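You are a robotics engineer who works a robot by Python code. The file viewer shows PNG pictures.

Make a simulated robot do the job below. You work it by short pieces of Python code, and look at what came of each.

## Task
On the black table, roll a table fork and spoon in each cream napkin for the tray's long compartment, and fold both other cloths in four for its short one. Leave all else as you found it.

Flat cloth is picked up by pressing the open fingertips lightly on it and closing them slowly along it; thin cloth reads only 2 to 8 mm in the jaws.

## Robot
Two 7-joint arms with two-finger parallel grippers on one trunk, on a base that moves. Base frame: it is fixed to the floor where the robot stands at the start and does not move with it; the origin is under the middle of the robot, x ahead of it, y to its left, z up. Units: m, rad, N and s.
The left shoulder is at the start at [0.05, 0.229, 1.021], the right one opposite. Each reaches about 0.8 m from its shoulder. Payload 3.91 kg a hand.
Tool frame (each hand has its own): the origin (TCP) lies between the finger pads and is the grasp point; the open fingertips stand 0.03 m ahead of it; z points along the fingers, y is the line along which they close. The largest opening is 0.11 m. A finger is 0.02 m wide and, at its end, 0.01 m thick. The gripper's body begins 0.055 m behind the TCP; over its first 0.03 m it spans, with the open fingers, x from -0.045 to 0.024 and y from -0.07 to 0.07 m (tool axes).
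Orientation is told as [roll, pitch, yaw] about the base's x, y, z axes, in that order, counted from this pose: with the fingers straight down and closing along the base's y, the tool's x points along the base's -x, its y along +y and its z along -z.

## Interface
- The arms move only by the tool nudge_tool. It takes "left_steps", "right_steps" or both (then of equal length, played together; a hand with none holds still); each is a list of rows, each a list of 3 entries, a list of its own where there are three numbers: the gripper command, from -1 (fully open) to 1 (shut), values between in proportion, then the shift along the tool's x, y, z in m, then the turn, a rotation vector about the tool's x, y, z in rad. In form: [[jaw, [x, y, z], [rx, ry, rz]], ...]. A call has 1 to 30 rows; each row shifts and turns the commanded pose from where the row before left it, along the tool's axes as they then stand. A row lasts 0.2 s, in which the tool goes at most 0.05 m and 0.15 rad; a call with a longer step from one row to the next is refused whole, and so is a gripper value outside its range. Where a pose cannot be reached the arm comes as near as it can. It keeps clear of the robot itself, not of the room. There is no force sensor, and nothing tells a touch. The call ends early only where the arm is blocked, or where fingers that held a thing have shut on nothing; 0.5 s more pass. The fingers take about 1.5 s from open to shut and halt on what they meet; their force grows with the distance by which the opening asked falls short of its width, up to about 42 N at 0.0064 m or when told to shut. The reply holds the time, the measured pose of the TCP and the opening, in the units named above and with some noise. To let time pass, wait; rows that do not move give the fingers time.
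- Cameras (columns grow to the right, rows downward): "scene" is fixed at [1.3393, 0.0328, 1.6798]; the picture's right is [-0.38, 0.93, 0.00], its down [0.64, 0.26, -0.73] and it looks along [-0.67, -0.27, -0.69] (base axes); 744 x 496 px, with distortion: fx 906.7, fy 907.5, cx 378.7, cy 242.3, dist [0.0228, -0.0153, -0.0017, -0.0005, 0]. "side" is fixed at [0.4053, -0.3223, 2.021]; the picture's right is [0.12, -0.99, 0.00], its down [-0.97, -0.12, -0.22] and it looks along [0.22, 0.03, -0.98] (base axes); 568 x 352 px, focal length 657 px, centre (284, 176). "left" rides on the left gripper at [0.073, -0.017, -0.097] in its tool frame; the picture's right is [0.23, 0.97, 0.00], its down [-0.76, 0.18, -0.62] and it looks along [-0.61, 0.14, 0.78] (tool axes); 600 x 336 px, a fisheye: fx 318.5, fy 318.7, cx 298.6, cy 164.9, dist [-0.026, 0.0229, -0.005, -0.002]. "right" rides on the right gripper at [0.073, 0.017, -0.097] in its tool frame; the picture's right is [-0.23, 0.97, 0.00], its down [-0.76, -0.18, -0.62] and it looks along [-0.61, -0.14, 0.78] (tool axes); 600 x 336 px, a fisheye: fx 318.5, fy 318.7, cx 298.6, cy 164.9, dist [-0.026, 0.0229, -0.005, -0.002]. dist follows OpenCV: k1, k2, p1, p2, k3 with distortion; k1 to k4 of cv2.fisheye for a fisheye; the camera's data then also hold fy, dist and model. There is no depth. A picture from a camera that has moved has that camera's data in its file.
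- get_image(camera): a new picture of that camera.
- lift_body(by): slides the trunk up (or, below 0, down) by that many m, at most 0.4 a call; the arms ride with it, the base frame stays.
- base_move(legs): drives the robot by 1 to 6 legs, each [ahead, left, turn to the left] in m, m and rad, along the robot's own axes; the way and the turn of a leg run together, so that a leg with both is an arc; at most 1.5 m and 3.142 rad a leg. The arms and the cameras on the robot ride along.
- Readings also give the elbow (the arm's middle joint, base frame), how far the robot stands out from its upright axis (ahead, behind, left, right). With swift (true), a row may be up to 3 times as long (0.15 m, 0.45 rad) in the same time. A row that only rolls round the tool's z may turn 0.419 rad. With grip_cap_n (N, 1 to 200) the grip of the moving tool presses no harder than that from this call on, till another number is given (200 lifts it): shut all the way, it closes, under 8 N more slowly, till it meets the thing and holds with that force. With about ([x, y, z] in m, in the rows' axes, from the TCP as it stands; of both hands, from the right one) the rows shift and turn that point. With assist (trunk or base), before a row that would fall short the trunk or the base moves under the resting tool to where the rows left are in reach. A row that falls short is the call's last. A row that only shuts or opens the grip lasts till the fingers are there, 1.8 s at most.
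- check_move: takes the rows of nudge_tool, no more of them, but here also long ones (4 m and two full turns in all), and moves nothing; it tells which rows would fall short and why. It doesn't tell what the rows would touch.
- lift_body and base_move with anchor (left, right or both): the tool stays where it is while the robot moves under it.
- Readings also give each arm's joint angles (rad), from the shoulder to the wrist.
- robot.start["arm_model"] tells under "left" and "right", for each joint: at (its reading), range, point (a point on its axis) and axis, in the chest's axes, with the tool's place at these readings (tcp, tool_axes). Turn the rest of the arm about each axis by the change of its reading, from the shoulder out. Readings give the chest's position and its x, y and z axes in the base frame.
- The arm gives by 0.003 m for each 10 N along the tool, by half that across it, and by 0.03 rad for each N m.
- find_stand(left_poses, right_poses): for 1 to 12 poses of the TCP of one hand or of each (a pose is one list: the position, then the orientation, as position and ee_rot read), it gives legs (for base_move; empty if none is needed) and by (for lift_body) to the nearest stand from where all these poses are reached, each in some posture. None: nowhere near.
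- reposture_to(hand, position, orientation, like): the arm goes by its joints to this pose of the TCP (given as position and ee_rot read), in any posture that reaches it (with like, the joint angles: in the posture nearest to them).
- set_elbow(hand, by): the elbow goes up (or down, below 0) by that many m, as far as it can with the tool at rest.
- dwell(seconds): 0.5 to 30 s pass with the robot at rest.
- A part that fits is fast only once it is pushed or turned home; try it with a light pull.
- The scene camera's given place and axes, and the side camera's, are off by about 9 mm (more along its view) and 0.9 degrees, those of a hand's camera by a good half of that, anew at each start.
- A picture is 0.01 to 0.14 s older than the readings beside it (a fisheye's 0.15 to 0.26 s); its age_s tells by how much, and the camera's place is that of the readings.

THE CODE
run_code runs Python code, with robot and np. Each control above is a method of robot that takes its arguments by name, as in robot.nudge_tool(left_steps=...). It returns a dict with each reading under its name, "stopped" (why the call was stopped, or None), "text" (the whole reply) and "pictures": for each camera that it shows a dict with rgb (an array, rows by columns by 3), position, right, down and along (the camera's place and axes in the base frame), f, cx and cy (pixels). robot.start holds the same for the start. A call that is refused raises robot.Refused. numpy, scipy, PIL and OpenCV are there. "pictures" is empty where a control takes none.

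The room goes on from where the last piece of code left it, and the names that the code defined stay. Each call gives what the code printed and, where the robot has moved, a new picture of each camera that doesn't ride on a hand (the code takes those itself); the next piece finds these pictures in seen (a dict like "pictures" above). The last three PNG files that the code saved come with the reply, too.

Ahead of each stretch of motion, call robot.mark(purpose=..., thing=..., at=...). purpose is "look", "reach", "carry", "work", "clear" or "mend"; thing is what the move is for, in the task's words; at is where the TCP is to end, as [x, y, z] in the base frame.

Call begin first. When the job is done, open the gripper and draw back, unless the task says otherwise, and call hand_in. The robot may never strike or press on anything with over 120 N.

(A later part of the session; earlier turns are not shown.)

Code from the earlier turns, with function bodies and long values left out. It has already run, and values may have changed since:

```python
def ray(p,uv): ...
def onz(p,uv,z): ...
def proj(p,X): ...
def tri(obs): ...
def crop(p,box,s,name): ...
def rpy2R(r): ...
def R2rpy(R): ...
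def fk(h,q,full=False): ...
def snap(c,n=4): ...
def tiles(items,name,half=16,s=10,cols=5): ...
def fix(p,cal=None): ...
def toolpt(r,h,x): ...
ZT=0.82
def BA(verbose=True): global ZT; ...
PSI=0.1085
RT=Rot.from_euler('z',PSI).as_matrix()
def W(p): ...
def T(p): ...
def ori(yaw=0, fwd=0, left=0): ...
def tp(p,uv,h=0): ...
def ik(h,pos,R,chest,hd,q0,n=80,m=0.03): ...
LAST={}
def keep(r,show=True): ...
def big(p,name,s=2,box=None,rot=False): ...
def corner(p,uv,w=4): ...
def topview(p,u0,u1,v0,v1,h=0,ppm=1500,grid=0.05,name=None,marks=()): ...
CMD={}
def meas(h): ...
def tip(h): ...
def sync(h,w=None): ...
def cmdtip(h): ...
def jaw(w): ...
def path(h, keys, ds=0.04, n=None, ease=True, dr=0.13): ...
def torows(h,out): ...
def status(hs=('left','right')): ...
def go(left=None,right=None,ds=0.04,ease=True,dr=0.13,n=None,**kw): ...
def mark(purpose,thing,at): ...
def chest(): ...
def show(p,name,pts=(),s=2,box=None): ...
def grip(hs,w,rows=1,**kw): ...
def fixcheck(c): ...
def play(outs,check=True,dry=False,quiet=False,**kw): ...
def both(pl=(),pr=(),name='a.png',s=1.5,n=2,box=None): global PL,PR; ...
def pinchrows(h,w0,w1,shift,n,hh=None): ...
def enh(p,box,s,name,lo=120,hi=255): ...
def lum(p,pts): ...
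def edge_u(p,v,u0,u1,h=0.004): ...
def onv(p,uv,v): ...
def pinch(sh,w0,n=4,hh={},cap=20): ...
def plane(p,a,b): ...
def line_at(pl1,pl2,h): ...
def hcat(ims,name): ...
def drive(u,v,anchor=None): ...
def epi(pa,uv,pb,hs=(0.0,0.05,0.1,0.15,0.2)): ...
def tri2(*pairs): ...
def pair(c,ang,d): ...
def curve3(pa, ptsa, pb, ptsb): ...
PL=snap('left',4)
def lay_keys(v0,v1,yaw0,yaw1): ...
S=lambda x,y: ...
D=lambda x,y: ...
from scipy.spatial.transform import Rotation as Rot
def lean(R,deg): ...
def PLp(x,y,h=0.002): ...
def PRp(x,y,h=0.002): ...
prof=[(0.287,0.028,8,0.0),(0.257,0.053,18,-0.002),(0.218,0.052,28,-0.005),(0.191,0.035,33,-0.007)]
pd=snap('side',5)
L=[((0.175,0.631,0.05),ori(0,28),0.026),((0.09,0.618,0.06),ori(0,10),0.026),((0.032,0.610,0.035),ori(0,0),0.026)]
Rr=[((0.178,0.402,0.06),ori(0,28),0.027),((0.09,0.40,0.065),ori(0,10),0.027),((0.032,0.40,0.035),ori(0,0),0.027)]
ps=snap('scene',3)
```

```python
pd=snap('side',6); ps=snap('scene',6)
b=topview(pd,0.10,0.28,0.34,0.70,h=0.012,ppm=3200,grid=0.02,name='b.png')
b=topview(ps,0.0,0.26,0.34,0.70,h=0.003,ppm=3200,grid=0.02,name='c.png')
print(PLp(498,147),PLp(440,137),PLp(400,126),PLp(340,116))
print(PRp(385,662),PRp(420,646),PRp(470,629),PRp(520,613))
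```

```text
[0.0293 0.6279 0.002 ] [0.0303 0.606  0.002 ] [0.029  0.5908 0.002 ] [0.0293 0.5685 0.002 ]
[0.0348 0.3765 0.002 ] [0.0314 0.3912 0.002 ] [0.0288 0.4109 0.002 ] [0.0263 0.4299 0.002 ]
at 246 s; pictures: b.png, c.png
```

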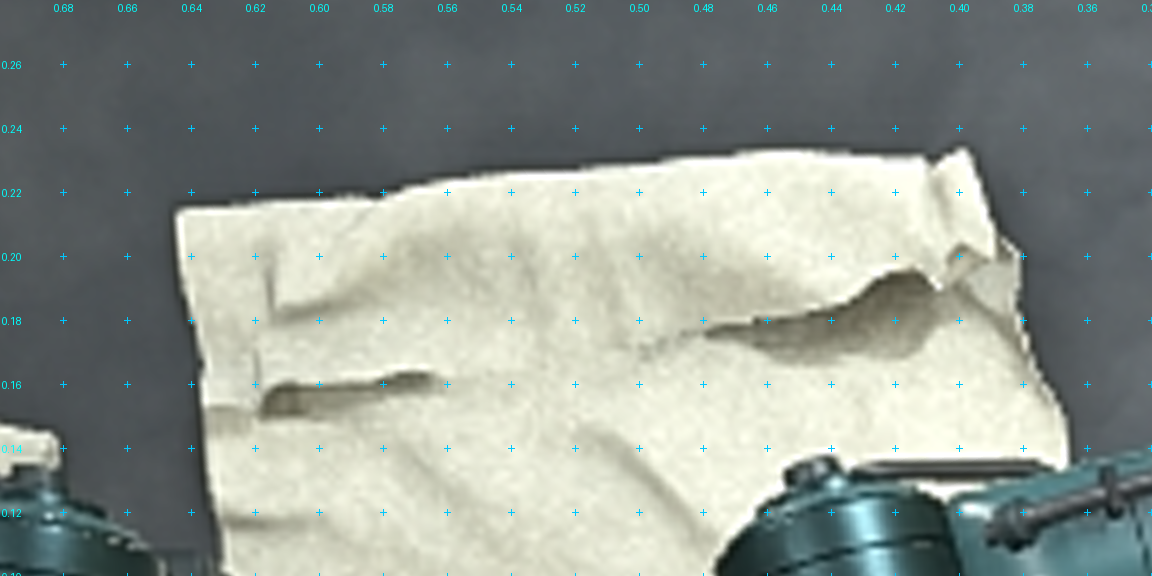

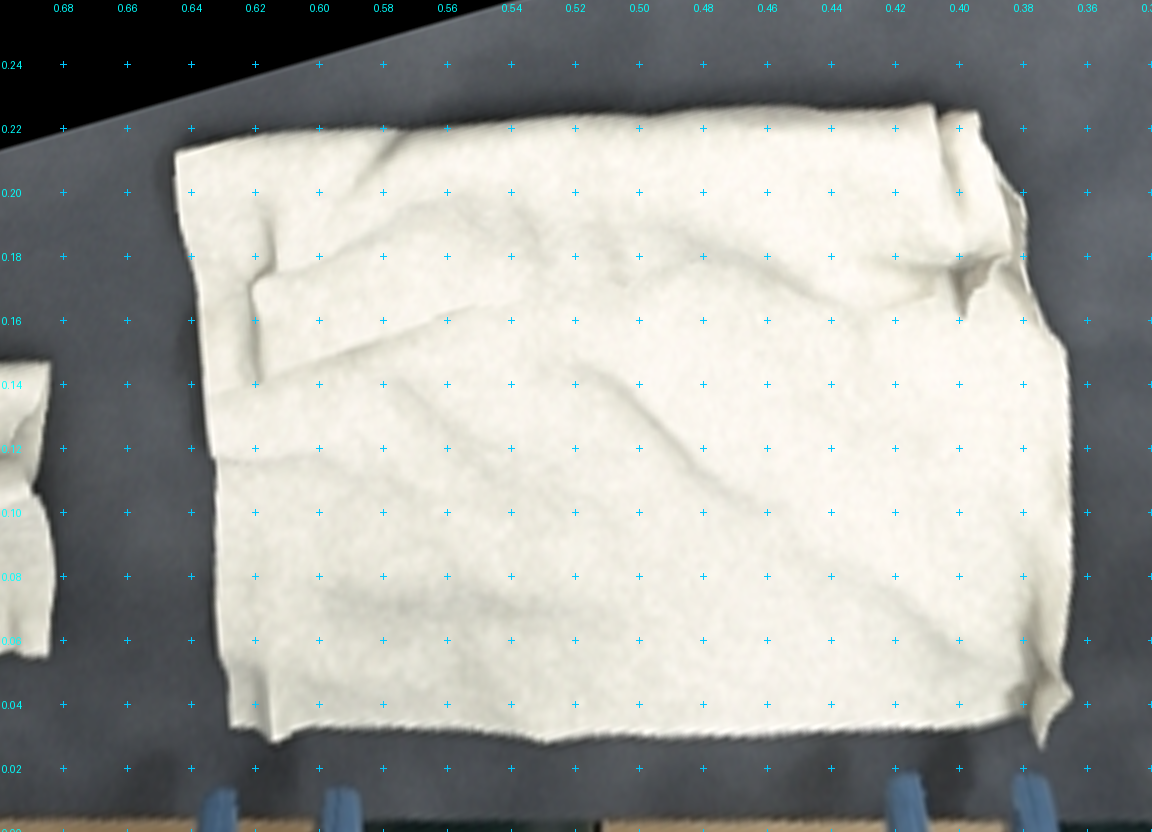

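```python
go(left=[((0.029,0.611,0.003),None,0.026)],right=[((0.029,0.398,0.004),None,0.027)],ds=0.014)
pinch({'left':(0,-0.010,0),'right':(0,0.010,0)},0.026)
prof=[(0.045,0.04,0,0.0),(0.10,0.088,-4,0.003),(0.175,0.10,-9,0.007),(0.245,0.07,-13,0.011),(0.286,0.018,-15,0.013)]
L=[((u-0.003*(i==4),0.6025+dv,h-0.004*(i==4)),ori(0,f),None) for i,(u,h,f,dv) in enumerate(prof)]
Rr=[((u,0.4065+dv,h),ori(0,f),None) for u,h,f,dv in prof]
c=go(left=L,right=Rr,ds=0.03,dry=True)
both()
```

```text
t 247.4 rows 4
left tip [0.028  0.6106 0.0041] meas-cmd mm [-1.  -0.4  1.1] rot [ 0.002 -0.    -0.001] w 0.0257 q [1.531, 0.895, -2.108, 2.475, 1.091, -1.253, 1.667]
right tip [0.0301 0.3991 0.0051] meas-cmd mm [1.1 1.1 1.1] rot [ 0.002  0.001 -0.001] w 0.0267 q [1.108, 0.387, -1.639, 2.227, 1.086, -1.641, 1.834]
t 249.1 rows 5
left tip [0.0281 0.6004 0.0043] meas-cmd mm [-0.9 -0.6  1.3] rot [-0.003  0.    -0.001] w 0.0013 q [1.518, 0.857, -2.091, 2.466, 1.096, -1.257, 1.696]
right tip [0.0302 0.4095 0.0051] meas-cmd mm [1.2 1.5 1.1] rot [ 0.002 -0.004  0.002] w 0.0017 q [1.105, 0.351, -1.635, 2.204, 1.082, -1.648, 1.845]
13 every row is in reach
at 249 s; pictures: scene, side, a.png
```

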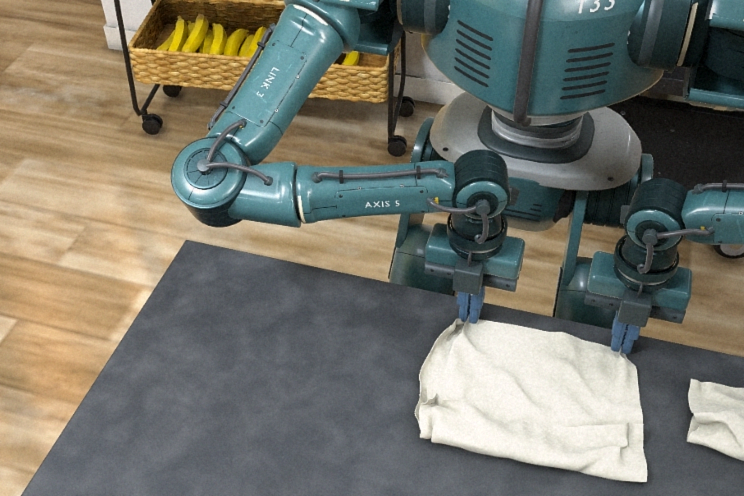

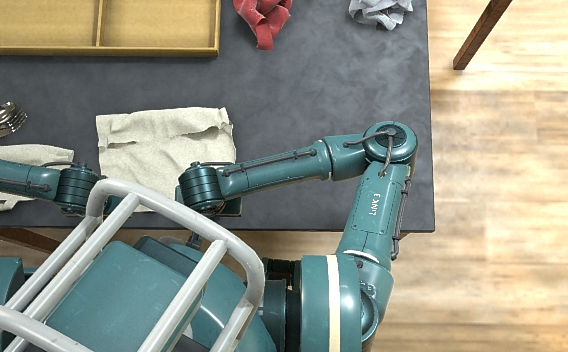

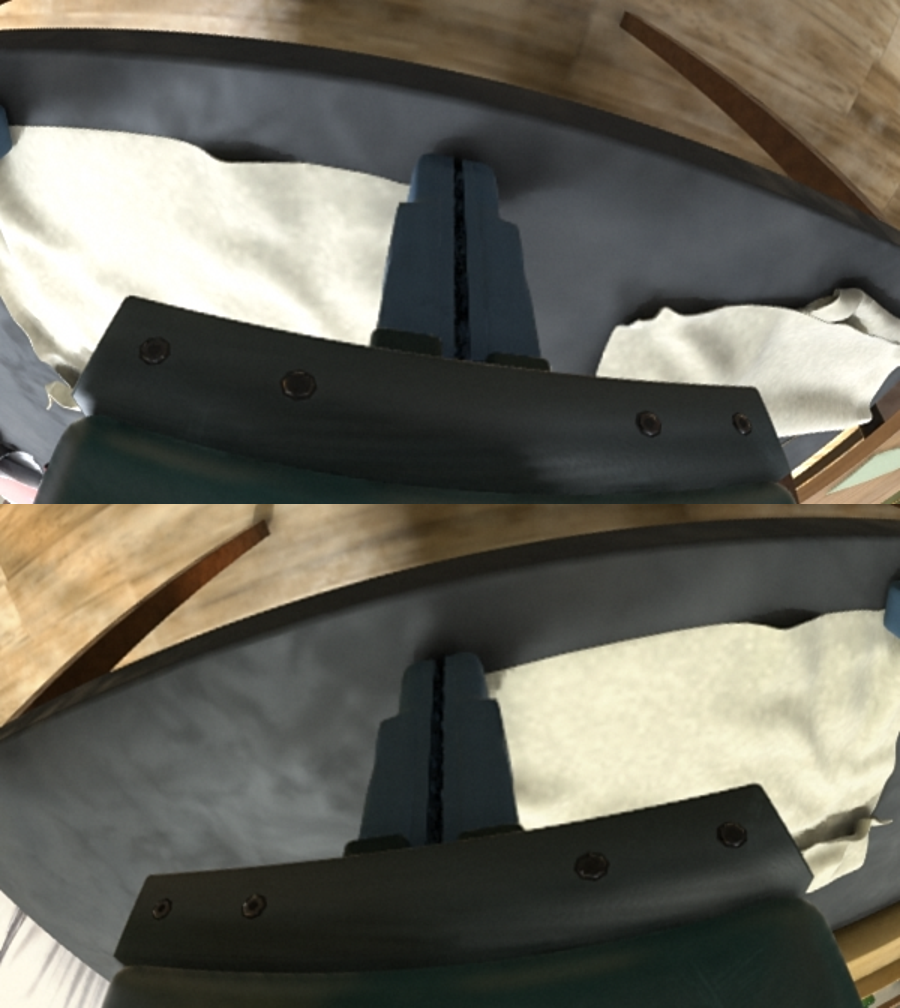

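```python
mark('work','cream napkin',(0.283,0.6155,0.014))
go(left=L,right=Rr,ds=0.026)
both()
pd=snap('side',5); ps=snap('scene',3)
b=topview(pd,0.10,0.34,0.34,0.70,h=0.012,ppm=3200,grid=0.02,name='b.png')
```

```text
t 252.3 rows 14
left tip [0.2828 0.615  0.014 ] meas-cmd mm [-0.2 -0.5 -0. ] rot [-0.002  0.002 -0.002] w 0.0017 q [1.518, 0.48, -1.892, 1.204, 1.829, -1.433, 0.679]
right tip [0.287  0.4207 0.0164] meas-cmd mm [ 1.   1.2 -1.6] rot [-0.003 -0.004  0.   ] w 0.0017 q [1.276, 0.026, -1.414, 0.867, 1.438, -1.67, 0.827]
at 252 s; pictures: scene, side, a.png, b.png
```

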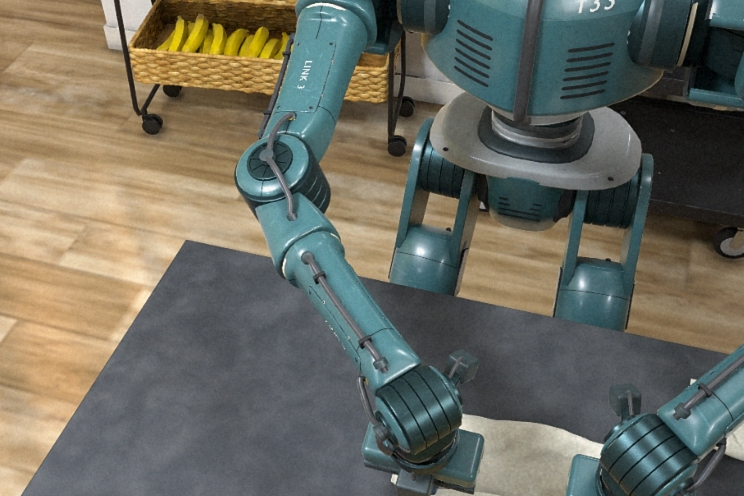

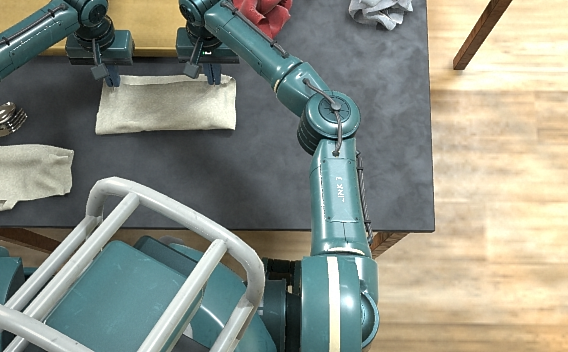

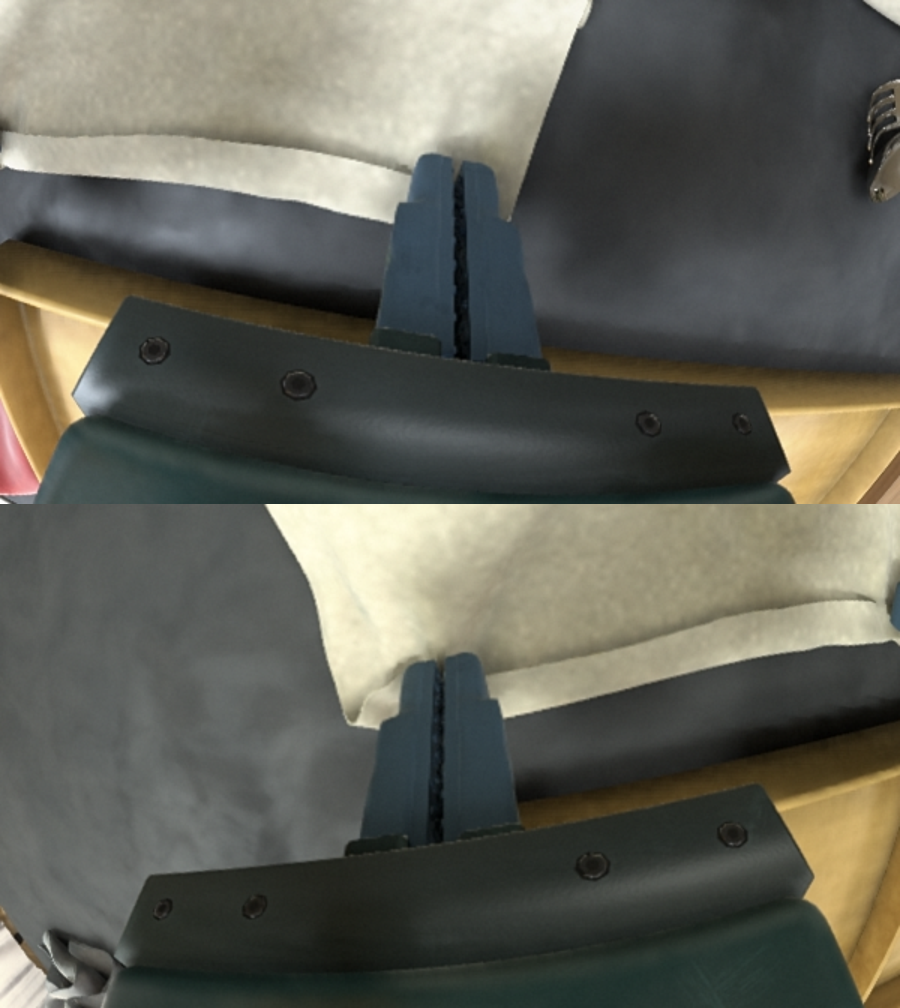

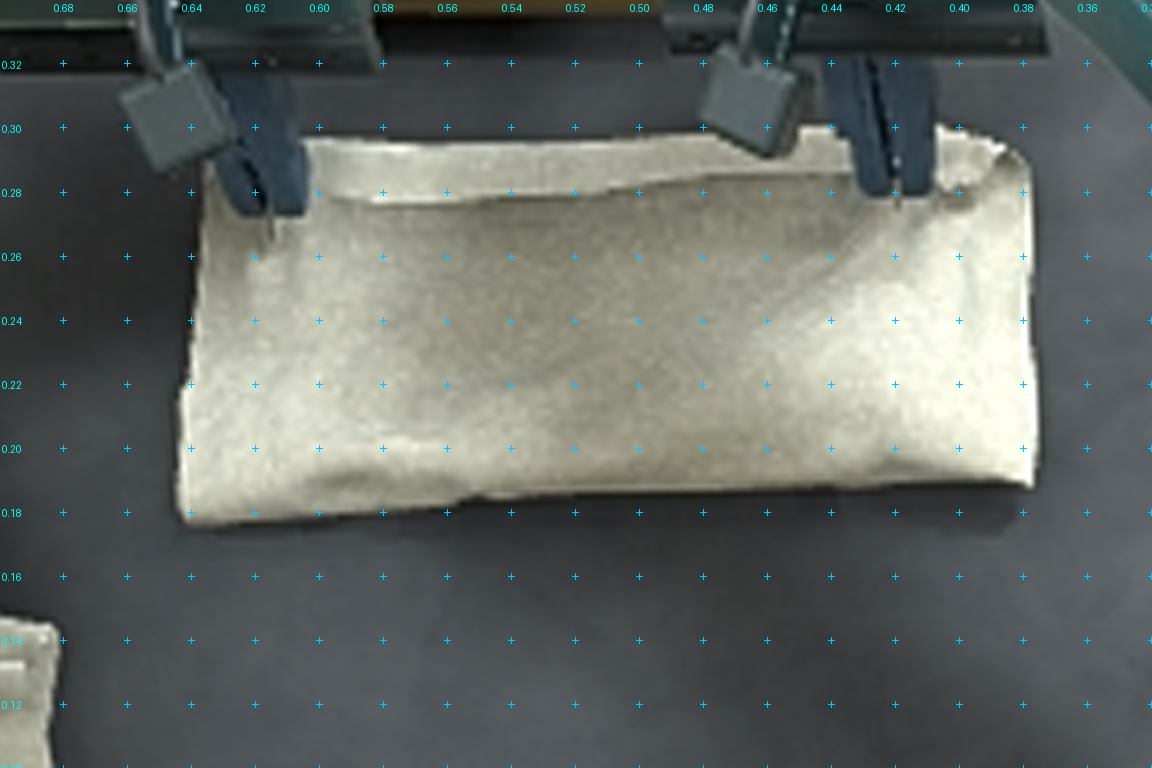

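```python
print(LAST['stands out'],LAST['robot x, y, heading'],LAST['trunk travel left (down, up)'],chest())
pl=snap('left',3); show(pl,'a.png',s=2)
```

```text
[0.62, 0.3, 0.43, 0.3] [0.3293, -0.1641, 0.106] [-0.361, 0.142] (array([ 0.3334, -0.1649,  1.1405]), np.float64(0.10469373582197443))
at 252 s; pictures: a.png
```

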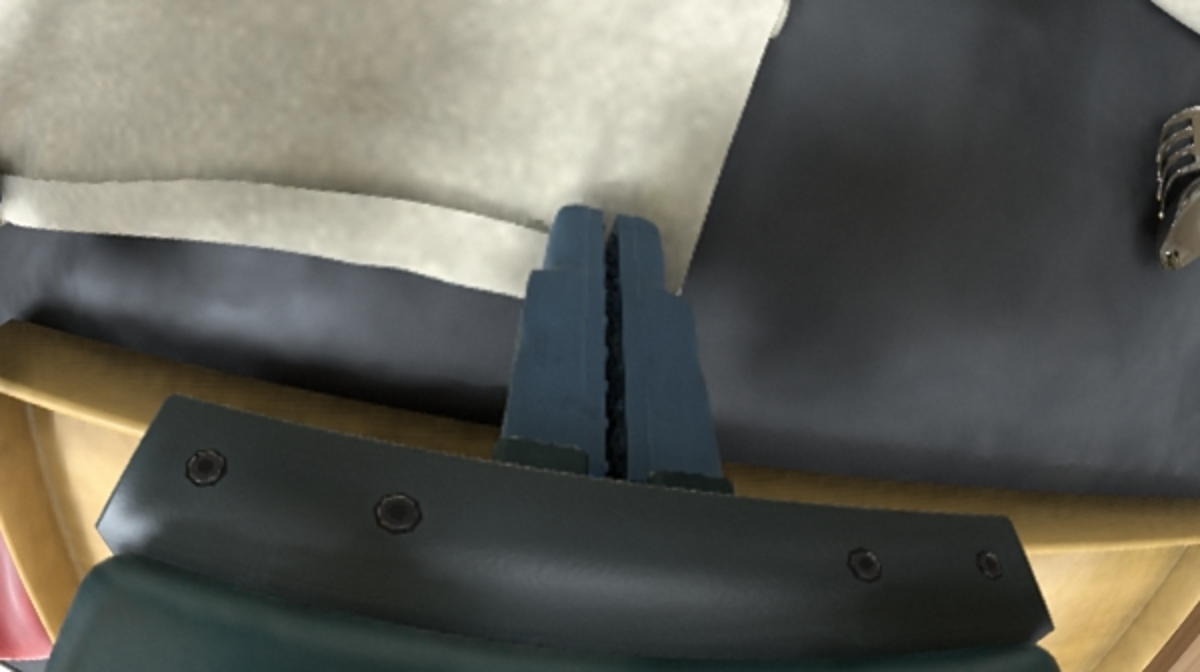

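```python
def fw(R,f): return RT@Rot.from_rotvec(np.radians([0,-f,0])).as_matrix()@RT.T@R
def tryik(h,t,R,st,q0=None,dz=0):
    ch=W([st[0],st[1],0]); ch[2]=1.1405+dz
    q,e,el=ik(h,W(t)-0.03*R[:,2],R,ch,PSI,q0 if q0 is not None else LAST[h+'_joint angles'],n=200)
    return q,e
qR=[1.2,0.1,-1.4,1.2,1.2,-1.6,-0.5]; qL=[1.5,0.5,-1.9,1.2,1.6,-1.3,-0.8]
for st in [(-0.18,0.63)]:
  for u in (0.46,0.475,0.49):
    for f in (10,15,20,25):
        out=[]
        for s in (0,15,25):
            q,e=tryik('right',(u,0.767,0.01),fw(lean(ori(90),-s),f),st,qR); out.append((s,round(e,4),round(q[3],2),round(q[1],2)))
        q,e=tryik('left',(u,0.90,0.01),fw(ori(-90),f),st,qL)
        print(u,f,out,'L',round(e,4),round(q[3],2))
# table feet
for p,px in ((PL,None),): pass
```

```text
0.46 10 [(0, np.float64(0.0589), np.float64(0.36), np.float64(-0.37)), (15, np.float64(0.0671), np.float64(0.06), np.float64(-0.37)), (25, np.float64(0.0349), np.float64(0.06), np.float64(-0.37))] L 0.0 0.91
0.46 15 [(0, np.float64(0.0478), np.float64(0.39), np.float64(-0.37)), (15, np.float64(0.0451), np.float64(0.06), np.float64(-0.37)), (25, np.float64(0.0134), np.float64(0.06), np.float64(-0.37))] L 0.0 1.04
0.46 20 [(0, np.float64(0.0396), np.float64(0.43), np.float64(-0.37)), (15, np.float64(0.008), np.float64(0.31), np.float64(-0.37)), (25, np.float64(0.0001), np.float64(0.36), np.float64(-0.3))] L 0.0 1.16
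0.46 25 [(0, np.float64(0.03), np.float64(0.45), np.float64(-0.37)), (15, np.float64(0.0), np.float64(0.41), np.float64(-0.34)), (25, np.float64(0.0), np.float64(0.59), np.float64(-0.2))] L 0.0 1.26
0.475 10 [(0, np.float64(0.0685), np.float64(0.34), np.float64(-0.37)), (15, np.float64(0.0772), np.float64(0.06), np.float64(-0.37)), (25, np.float64(0.0483), np.float64(0.06), np.float64(-0.37))] L 0.0001 0.77
0.475 15 [(0, np.float64(0.0578), np.float64(0.37), np.float64(-0.37)), (15, np.float64(0.0665), np.float64(0.06), np.float64(-0.37)), (25, np.float64(0.0349), np.float64(0.06), np.float64(-0.37))] L 0.0 0.93
0.475 20 [(0, np.float64(0.0471), np.float64(0.39), np.float64(-0.37)), (15, np.float64(0.0424), np.float64(0.06), np.float64(-0.37)), (25, np.float64(0.0135), np.float64(0.06), np.float64(-0.37))] L 0.0 1.06
0.475 25 [(0, np.float64(0.0396), np.float64(0.43), np.float64(-0.37)), (15, np.float64(0.0079), np.float64(0.31), np.float64(-0.37)), (25, np.float64(0.0003), np.float64(0.34), np.float64(-0.31))] L 0.0 1.17
0.49 10 [(0, np.float64(0.0784), np.float64(0.32), np.float64(-0.37)), (15, np.float64(0.0861), np.float64(0.06), np.float64(-0.37)), (25, np.float64(0.0614), np.float64(0.06), np.float64(-0.37))] L 0.0 0.59
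0.49 15 [(0, np.float64(0.0674), np.float64(0.35), np.float64(-0.37)), (15, np.float64(0.0773), np.float64(0.06), np.float64(-0.37)), (25, np.float64(0.0491), np.float64(0.06), np.float64(-0.37))] L 0.0001 0.8
0.49 20 [(0, np.float64(0.0572), np.float64(0.37), np.float64(-0.37)), (15, np.float64(0.0666), np.float64(0.06), np.float64(-0.37)), (25, np.float64(0.0359), np.float64(0.06), np.float64(-0.37))] L 0.0 0.95
0.49 25 [(0, np.float64(0.0469), np.float64(0.39), np.float64(-0.37)), (15, np.float64(0.0423), np.float64(0.06), np.float64(-0.37)), (25, np.float64(0.0159), np.float64(0.06), np.float64(-0.37))] L 0.0 1.06
at 252 s; pictures: none, as the robot has not moved
```

```python
def recam(p,h,t_now,R_now,t_then,R_then):
    q=dict(p); A=R_then@R_now.T
    o_now=W(t_now); o_then=W(t_then)
    q['position']=o_then+A@(np.array(p['position'])-o_now)
    for k in ('right','down','along'): q[k]=A@np.array(p[k])
    return q
```

```text
at 252 s; pictures: none, as the robot has not moved
```

```python
pl=snap('left',1); pr=snap('right',1)
ql=recam(pl,'left',tip('left'),CMD['left'][1],(0.0281,0.6004,0.0043),ori(0))
qr=recam(pr,'right',tip('right'),CMD['right'][1],(0.0302,0.4095,0.0051),ori(0))
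print('left foot',tp(ql,(626/1.5,14/1.5),-ZT),'right foot',tp(qr,(268/1.5,18/1.5),-ZT))
for h in (-0.7,-0.6,-0.5,-0.4,-0.3,-0.2): print(h,tp(ql,(760/1.5,115/1.5),h),tp(ql,(880/1.5,208/1.5),h))
pd=snap('side',3); show(pd,'a.png',s=4,box=(0,190,200,352)); show(pd,'b.png',s=4,box=(300,190,500,352))
for h in (-0.79,-0.6,-0.4,-0.2): print(h,tp(pd,(55,252),h),tp(pd,(5,232),h),tp(pd,(375,252),h),tp(pd,(402,235),h))
```

```text
left foot [[ 0.0142  0.9605 -0.7947]] right foot [[ 0.0324  0.0336 -0.7947]]
-0.7 [[ 0.0911  1.3034 -0.7   ]] [[ 0.1675  1.9305 -0.7   ]]
-0.6 [[ 0.0746  1.2167 -0.6   ]] [[ 0.1418  1.7684 -0.6   ]]
-0.5 [[ 0.0581  1.13   -0.5   ]] [[ 0.1161  1.6062 -0.5   ]]
-0.4 [[ 0.0415  1.0433 -0.4   ]] [[ 0.0904  1.4441 -0.4   ]]
-0.3 [[ 0.025   0.9566 -0.3   ]] [[ 0.0646  1.2819 -0.3   ]]
-0.2 [[ 0.0085  0.8699 -0.2   ]] [[ 0.0389  1.1197 -0.2   ]]
-0.79 [[ 0.0279  0.9857 -0.79  ]] [[ 0.0876  1.1453 -0.79  ]] [[ 0.0392  0.0078 -0.79  ]] [[ 0.0922 -0.0758 -0.79  ]]
-0.6 [[ 0.0096  0.9181 -0.6   ]] [[ 0.0636  1.0627 -0.6   ]] [[ 0.0198  0.0328 -0.6   ]] [[ 0.0678 -0.0429 -0.6   ]]
-0.4 [[-0.0097  0.847  -0.4   ]] [[ 0.0384  0.9756 -0.4   ]] [[-0.0006  0.059  -0.4   ]] [[ 0.0421 -0.0083 -0.4   ]]
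-0.2 [[-0.029   0.7759 -0.2   ]] [[ 0.0131  0.8886 -0.2   ]] [[-0.021   0.0853 -0.2   ]] [[ 0.0164  0.0262 -0.2   ]]
at 252 s; pictures: a.png, b.png
```

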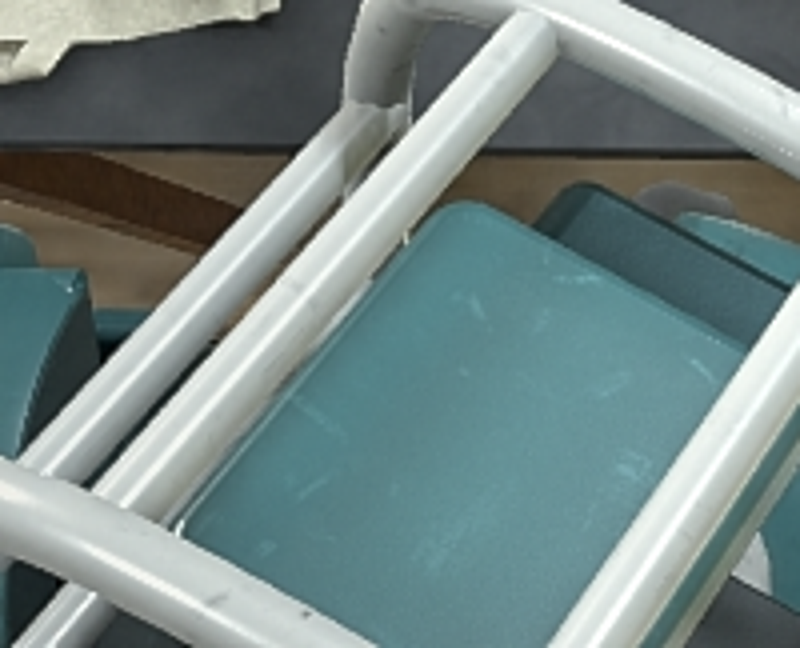

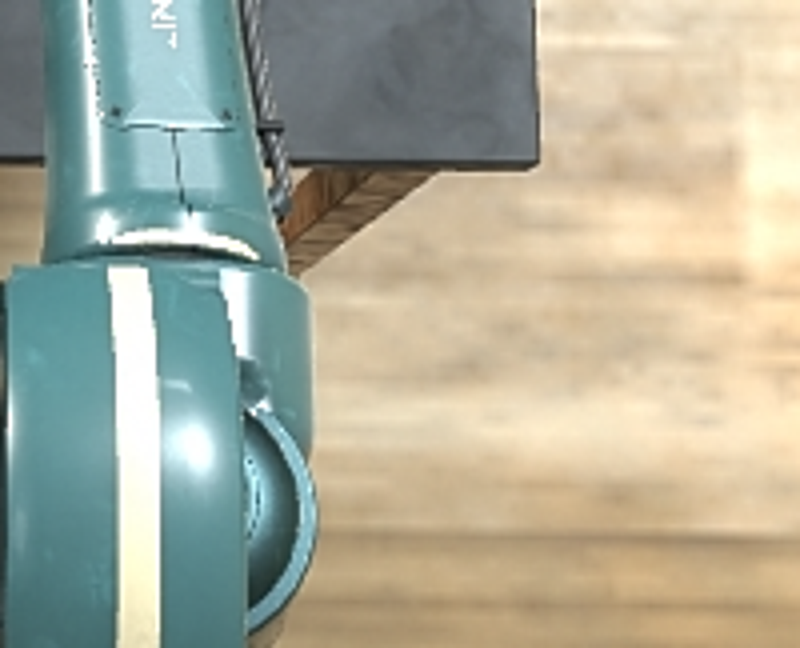

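```python
qr=recam(pr,'right',tip('right'),CMD['right'][1],(0.0361,0.415,0.0078),ori(-72.5))
for px in [(255,512),(255,555),(320,510),(290,535),(265,590),(320,600)]:
    print(px,[tp(qr,(px[0]/1.5,(px[1]-504)/1.5),h)[0].round(3) for h in (-0.79,-0.7,-0.6)])
print(robot.start.get('stands out'))
print(robot.start['text'][:1500])
```

```text
(255, 512) [array([-0.348,  0.323, -0.79 ]), array([-0.311,  0.34 , -0.7  ]), array([-0.271,  0.358, -0.6  ])]
(255, 555) [array([-0.355,  0.23 , -0.79 ]), array([-0.317,  0.255, -0.7  ]), array([-0.276,  0.284, -0.6  ])]
(320, 510) [array([-0.211,  0.322, -0.79 ]), array([-0.187,  0.338, -0.7  ]), array([-0.161,  0.357, -0.6  ])]
(290, 535) [array([-0.275,  0.271, -0.79 ]), array([-0.245,  0.292, -0.7  ]), array([-0.212,  0.316, -0.6  ])]
(265, 590) [array([-0.339,  0.15 , -0.79 ]), array([-0.303,  0.183, -0.7  ]), array([-0.263,  0.22 , -0.6  ])]
(320, 600) [array([-0.216,  0.127, -0.79 ]), array([-0.192,  0.162, -0.7  ]), array([-0.166,  0.202, -0.6  ])]
[0.5, 0.3, 0.3, 0.57]
t: 0.0
left_position: [0.4587, -0.0422, 0.9997]
left_ee_rot: [-0.007, 0.004, -0.001]
left_grip_width: 0.1099
left_joint angles: [1.969, 0.065, -1.58, 1.246, 1.95, -1.705, 1.206]
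left_elbow: [0.3359, 0.229, 1.1411]
right_position: [0.3672, -0.4428, 1.0256]
right_ee_rot: [0.005, 0.007, -0.002]
right_grip_width: 0.1099
right_joint angles: [-0.063, 2.042, 0.297, 1.707, 2.079, -1.714, 0.26]
right_elbow: [0.0778, -0.503, 1.1649]
trunk travel left (down, up): [-0.241, 0.262]
robot x, y, heading: [0.0001, -0.0008, -0.0]
stands out: [0.5, 0.3, 0.3, 0.57]
chest position: [-0.0, 0.0001, 1.0206]
chest axes: [[1.0, 0.0, 0.0], [0.0, 1.0, 0.0], [0.0, 0.0, 1.0]]
at 252 s; pictures: none, as the robot has not moved
```

```python
st=(-0.175,0.635)
for dz in (0,-0.06):
  for u in (0.40,0.45,0.465,0.48):
    for f in (5,10,15,20):
        out=[]
        for s in (15,22,30):
            q,e=tryik('right',(u,0.742,0.01),fw(lean(ori(90),-s),f),st,qR,dz); out.append('%d: e%.3f q4 %.2f q2 %.2f'%(s,e,q[3],q[1]))
        print(dz,u,f,out)
```

```text
0 0.4 5 ['15: e0.000 q4 0.65 q2 -0.19', '22: e0.000 q4 0.75 q2 -0.11', '30: e0.000 q4 0.82 q2 -0.03']
0 0.4 10 ['15: e0.000 q4 0.81 q2 -0.12', '22: e0.000 q4 0.89 q2 -0.05', '30: e0.000 q4 0.95 q2 0.02']
0 0.4 15 ['15: e0.000 q4 0.94 q2 -0.07', '22: e0.000 q4 1.01 q2 -0.00', '30: e0.000 q4 1.05 q2 0.06']
0 0.4 20 ['15: e0.000 q4 1.04 q2 -0.03', '22: e0.000 q4 1.10 q2 0.04', '30: e0.000 q4 1.14 q2 0.10']
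0 0.45 5 ['15: e0.037 q4 0.06 q2 -0.37', '22: e0.020 q4 0.06 q2 -0.37', '30: e0.012 q4 0.06 q2 -0.36']
0 0.45 10 ['15: e0.010 q4 0.06 q2 -0.37', '22: e0.000 q4 0.19 q2 -0.34', '30: e0.000 q4 0.41 q2 -0.20']
0 0.45 15 ['15: e0.000 q4 0.44 q2 -0.28', '22: e0.000 q4 0.57 q2 -0.18', '30: e0.000 q4 0.64 q2 -0.11']
0 0.45 20 ['15: e0.000 q4 0.65 q2 -0.18', '22: e0.000 q4 0.74 q2 -0.10', '30: e0.000 q4 0.78 q2 -0.04']
0 0.465 5 ['15: e0.049 q4 0.06 q2 -0.37', '22: e0.034 q4 0.06 q2 -0.37', '30: e0.028 q4 0.06 q2 -0.34']
0 0.465 10 ['15: e0.035 q4 0.06 q2 -0.37', '22: e0.019 q4 0.06 q2 -0.37', '30: e0.010 q4 0.06 q2 -0.37']
0 0.465 15 ['15: e0.006 q4 0.06 q2 -0.37', '22: e0.000 q4 0.26 q2 -0.31', '30: e0.000 q4 0.41 q2 -0.20']
0 0.465 20 ['15: e0.000 q4 0.46 q2 -0.27', '22: e0.000 q4 0.57 q2 -0.17', '30: e0.000 q4 0.63 q2 -0.11']
0 0.48 5 ['15: e0.060 q4 0.06 q2 -0.37', '22: e0.049 q4 0.06 q2 -0.37', '30: e0.043 q4 0.06 q2 -0.34']
0 0.48 10 ['15: e0.048 q4 0.06 q2 -0.37', '22: e0.034 q4 0.06 q2 -0.37', '30: e0.029 q4 0.06 q2 -0.34']
0 0.48 15 ['15: e0.033 q4 0.06 q2 -0.37', '22: e0.018 q4 0.06 q2 -0.37', '30: e0.010 q4 0.06 q2 -0.37']
0 0.48 20 ['15: e0.005 q4 0.20 q2 -0.37', '22: e0.000 q4 0.28 q2 -0.30', '30: e0.000 q4 0.40 q2 -0.21']
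-0.06 0.4 5 ['15: e0.000 q4 0.75 q2 -0.15', '22: e0.000 q4 0.85 q2 -0.07', '30: e0.000 q4 0.93 q2 0.00']
-0.06 0.4 10 ['15: e0.000 q4 0.90 q2 -0.09', '22: e0.000 q4 0.98 q2 -0.02', '30: e0.000 q4 1.05 q2 0.05']
-0.06 0.4 15 ['15: e0.000 q4 1.03 q2 -0.05', '22: e0.000 q4 1.09 q2 0.02', '30: e0.000 q4 1.14 q2 0.09']
-0.06 0.4 20 ['15: e0.000 q4 1.13 q2 -0.01', '22: e0.000 q4 1.19 q2 0.06', '30: e0.000 q4 1.23 q2 0.12']
-0.06 0.45 5 ['15: e0.023 q4 0.06 q2 -0.37', '22: e0.006 q4 0.06 q2 -0.37', '30: e0.000 q4 0.33 q2 -0.24']
-0.06 0.45 10 ['15: e0.000 q4 0.28 q2 -0.35', '22: e0.000 q4 0.50 q2 -0.21', '30: e0.000 q4 0.61 q2 -0.12']
-0.06 0.45 15 ['15: e0.000 q4 0.60 q2 -0.21', '22: e0.000 q4 0.71 q2 -0.12', '30: e0.000 q4 0.78 q2 -0.05']
-0.06 0.45 20 ['15: e0.000 q4 0.78 q2 -0.14', '22: e0.000 q4 0.86 q2 -0.06', '30: e0.000 q4 0.91 q2 -0.00']
-0.06 0.465 5 ['15: e0.041 q4 0.06 q2 -0.37', '22: e0.024 q4 0.06 q2 -0.37', '30: e0.015 q4 0.06 q2 -0.35']
-0.06 0.465 10 ['15: e0.017 q4 0.06 q2 -0.37', '22: e0.011 q4 0.17 q2 -0.35', '30: e0.000 q4 0.36 q2 -0.23']
-0.06 0.465 15 ['15: e0.000 q4 0.35 q2 -0.31', '22: e0.000 q4 0.53 q2 -0.20', '30: e0.000 q4 0.62 q2 -0.12']
-0.06 0.465 20 ['15: e0.000 q4 0.63 q2 -0.20', '22: e0.000 q4 0.72 q2 -0.12', '30: e0.000 q4 0.78 q2 -0.05']
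-0.06 0.48 5 ['15: e0.052 q4 0.06 q2 -0.37', '22: e0.037 q4 0.06 q2 -0.37', '30: e0.030 q4 0.06 q2 -0.34']
-0.06 0.48 10 ['15: e0.039 q4 0.06 q2 -0.37', '22: e0.022 q4 0.06 q2 -0.37', '30: e0.015 q4 0.06 q2 -0.35']
-0.06 0.48 15 ['15: e0.013 q4 0.06 q2 -0.37', '22: e0.001 q4 0.13 q2 -0.37', '30: e0.000 q4 0.37 q2 -0.22']
-0.06 0.48 20 ['15: e0.000 q4 0.40 q2 -0.29', '22: e0.000 q4 0.55 q2 -0.19', '30: e0.000 q4 0.62 q2 -0.12']
at 252 s; pictures: none, as the robot has not moved
```

```python
mark('clear','cream napkin',(0.283,0.6225,0.012))
go(left=[((0.284,0.6225,0.011),None,0.022)],right=[((0.287,0.4125,0.014),None,0.022)],n=3)
mark('reach','rolled napkin',(0.21,0.585,0.004))
RL=ori(-90); RR=lean(ori(90),-22)
L=[((0.287,0.624,0.045),ori(-8,-12),0.03),((0.25,0.615,0.07),ori(-50,-5),0.055),((0.21,0.588,0.055),RL,0.072)]
Rr=[((0.29,0.411,0.05),ori(8,-12),0.03),((0.25,0.42,0.075),lean(ori(50,-5),-10),0.05),((0.21,0.445,0.06),RR,0.062)]
go(left=L,right=Rr,ds=0.04,dr=0.14)
both(n=3)
pd=snap('side',5); ps=snap('scene',3)
b=topview(pd,0.10,0.34,0.34,0.70,h=0.012,ppm=3200,grid=0.02,name='b.png')
show(ps,'scene.png',s=4,box=(380,330,700,496))
```

```text
t 253.3 rows 3
left tip [0.2834 0.6218 0.0106] meas-cmd mm [-0.6 -0.7 -0.4] rot [-0.002  0.    -0.002] w 0.0221 q [1.511, 0.492, -1.892, 1.201, 1.822, -1.429, 0.663]
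right tip [0.2877 0.4138 0.0126] meas-cmd mm [ 0.7  1.3 -1.4] rot [ 0.005 -0.002  0.002] w 0.0224 q [1.269, 0.047, -1.408, 0.878, 1.438, -1.663, 0.815]
t 256.7 rows 13
left tip [0.2093 0.5873 0.0548] meas-cmd mm [-0.7 -0.7 -0.2] rot [ 0.     0.005 -0.004] w 0.0729 q [1.632, 0.7, -1.874, 1.873, 1.541, -1.306, -0.401]
right tip [0.211  0.4461 0.0585] meas-cmd mm [ 1.   1.1 -1.5] rot [ 0.002 -0.    -0.002] w 0.0624 q [1.22, 0.456, -1.405, 1.749, 1.386, -1.265, -0.33]
at 257 s; pictures: scene, side, a.png, b.png, scene.png
```

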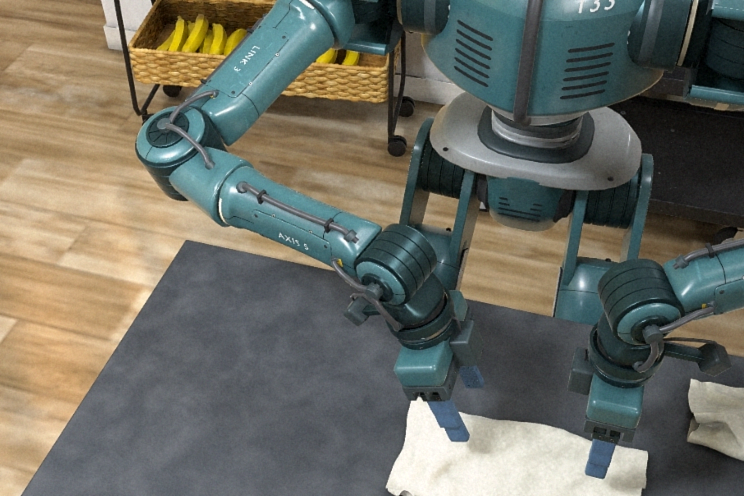

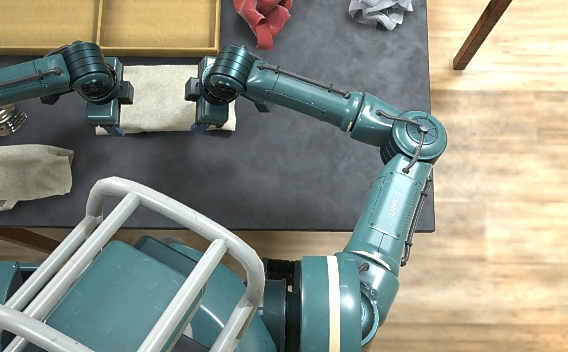

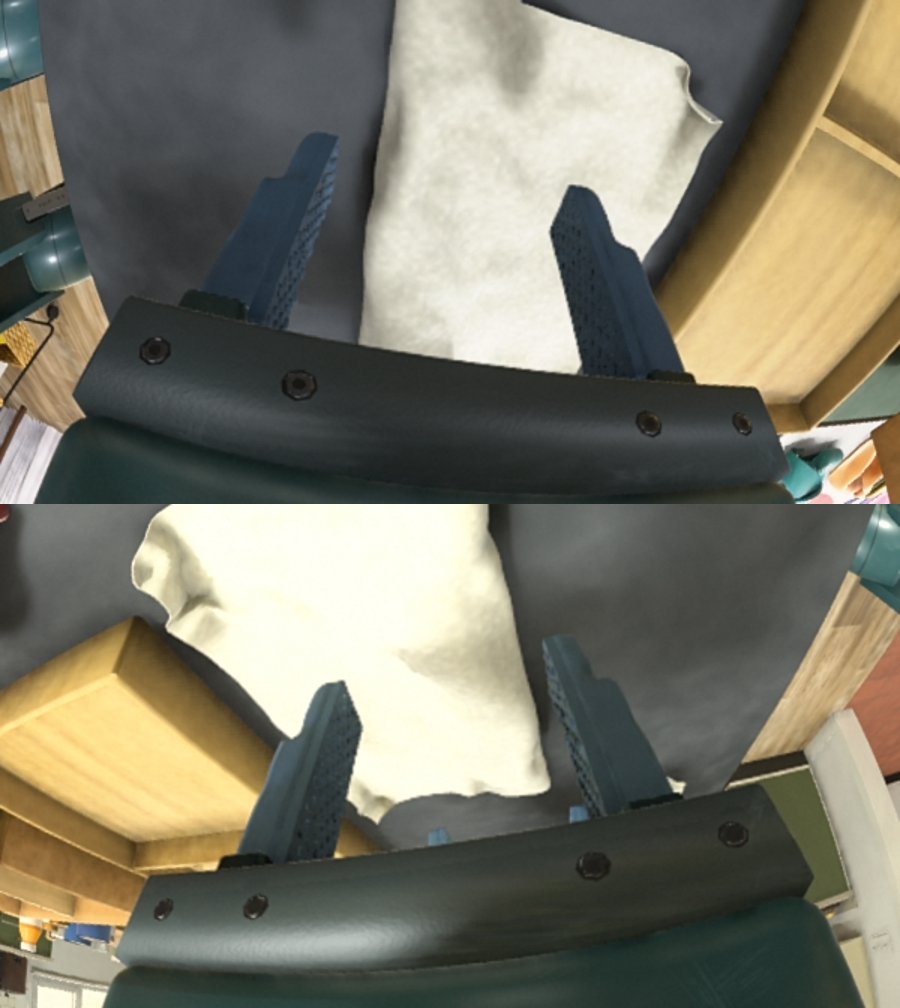

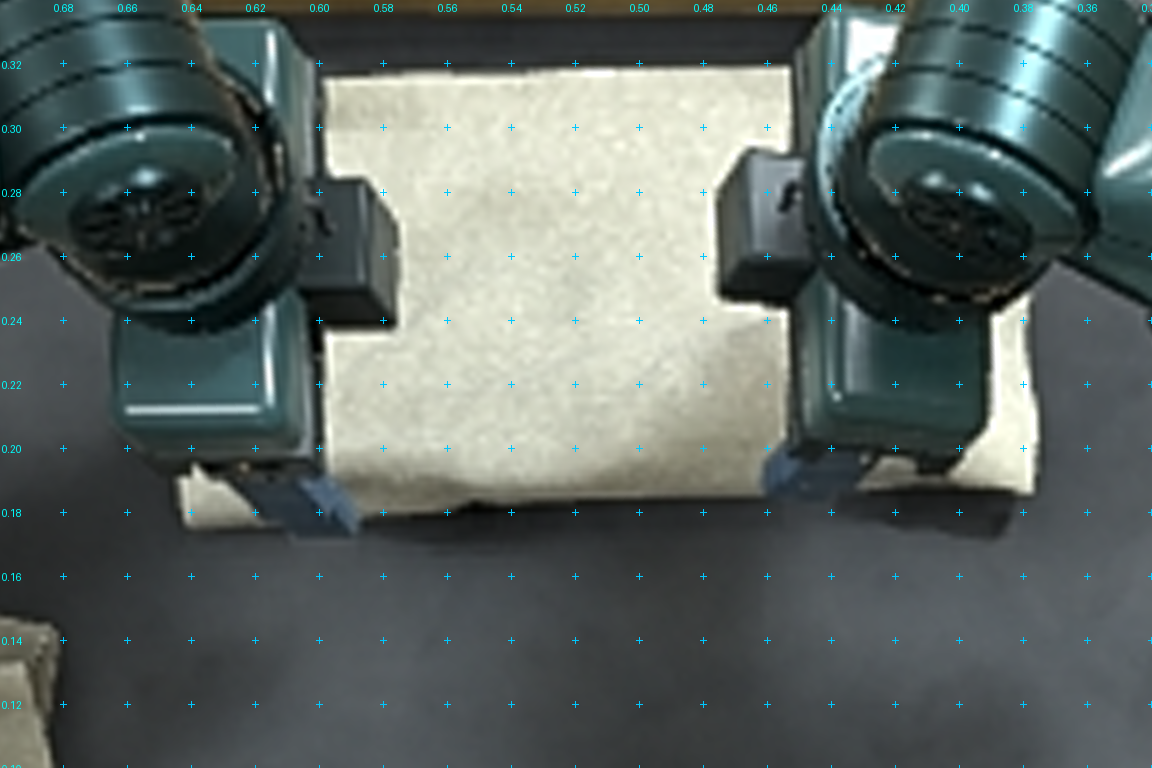

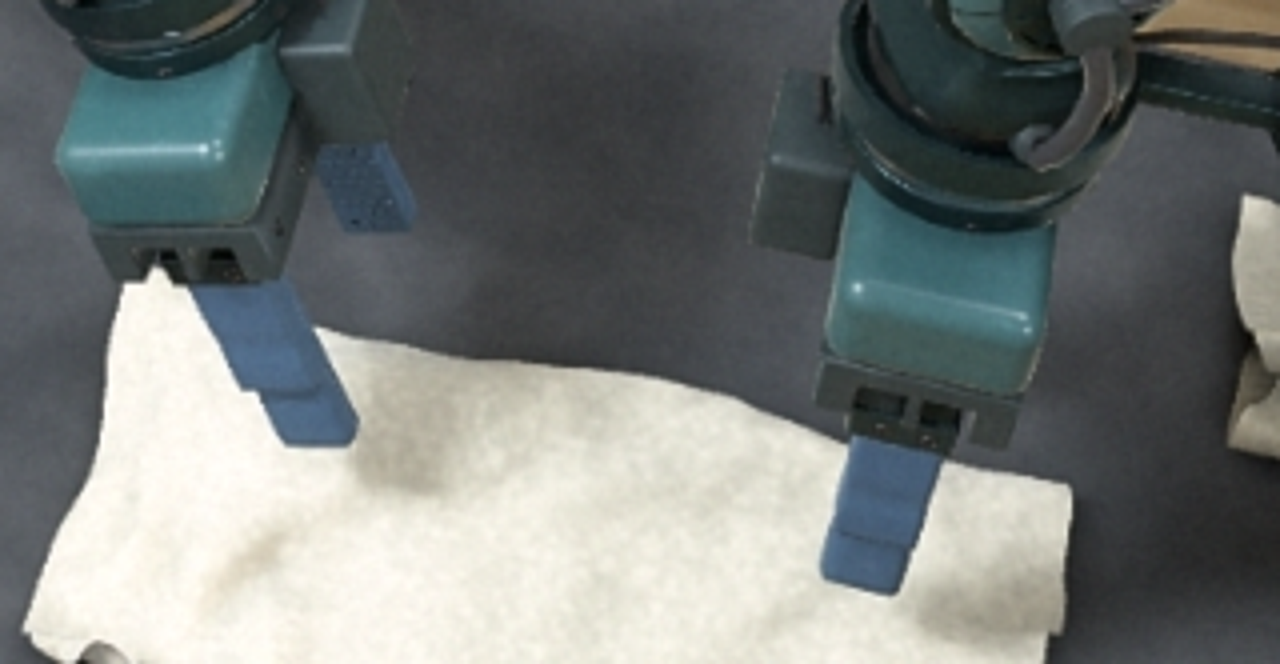

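```python
go(left=[((0.212,0.586,0.03),RL,0.08),((0.212,0.585,0.003),RL,0.08)],right=[((0.2125,0.458,0.035),RR,0.071),((0.2125,0.464,0.0077),RR,0.071)],ds=0.016)
both(name='b.png')
ps=snap('scene',3); show(ps,'scene.png',s=4,box=(380,330,700,496))
```

```text
t 258.2 rows 5
left tip [0.2111 0.5847 0.0033] meas-cmd mm [-0.9 -0.3  0.3] rot [ 0.002 -0.002 -0.002] w 0.0799 q [1.527, 0.663, -1.911, 1.815, 1.44, -1.223, -0.389]
right tip [0.2138 0.4654 0.0077] meas-cmd mm [1.3 1.4 0. ] rot [ 0.003 -0.002 -0.003] w 0.0713 q [1.141, 0.384, -1.454, 1.644, 1.304, -1.185, -0.36]
at 258 s; pictures: scene, side, b.png, scene.png
```

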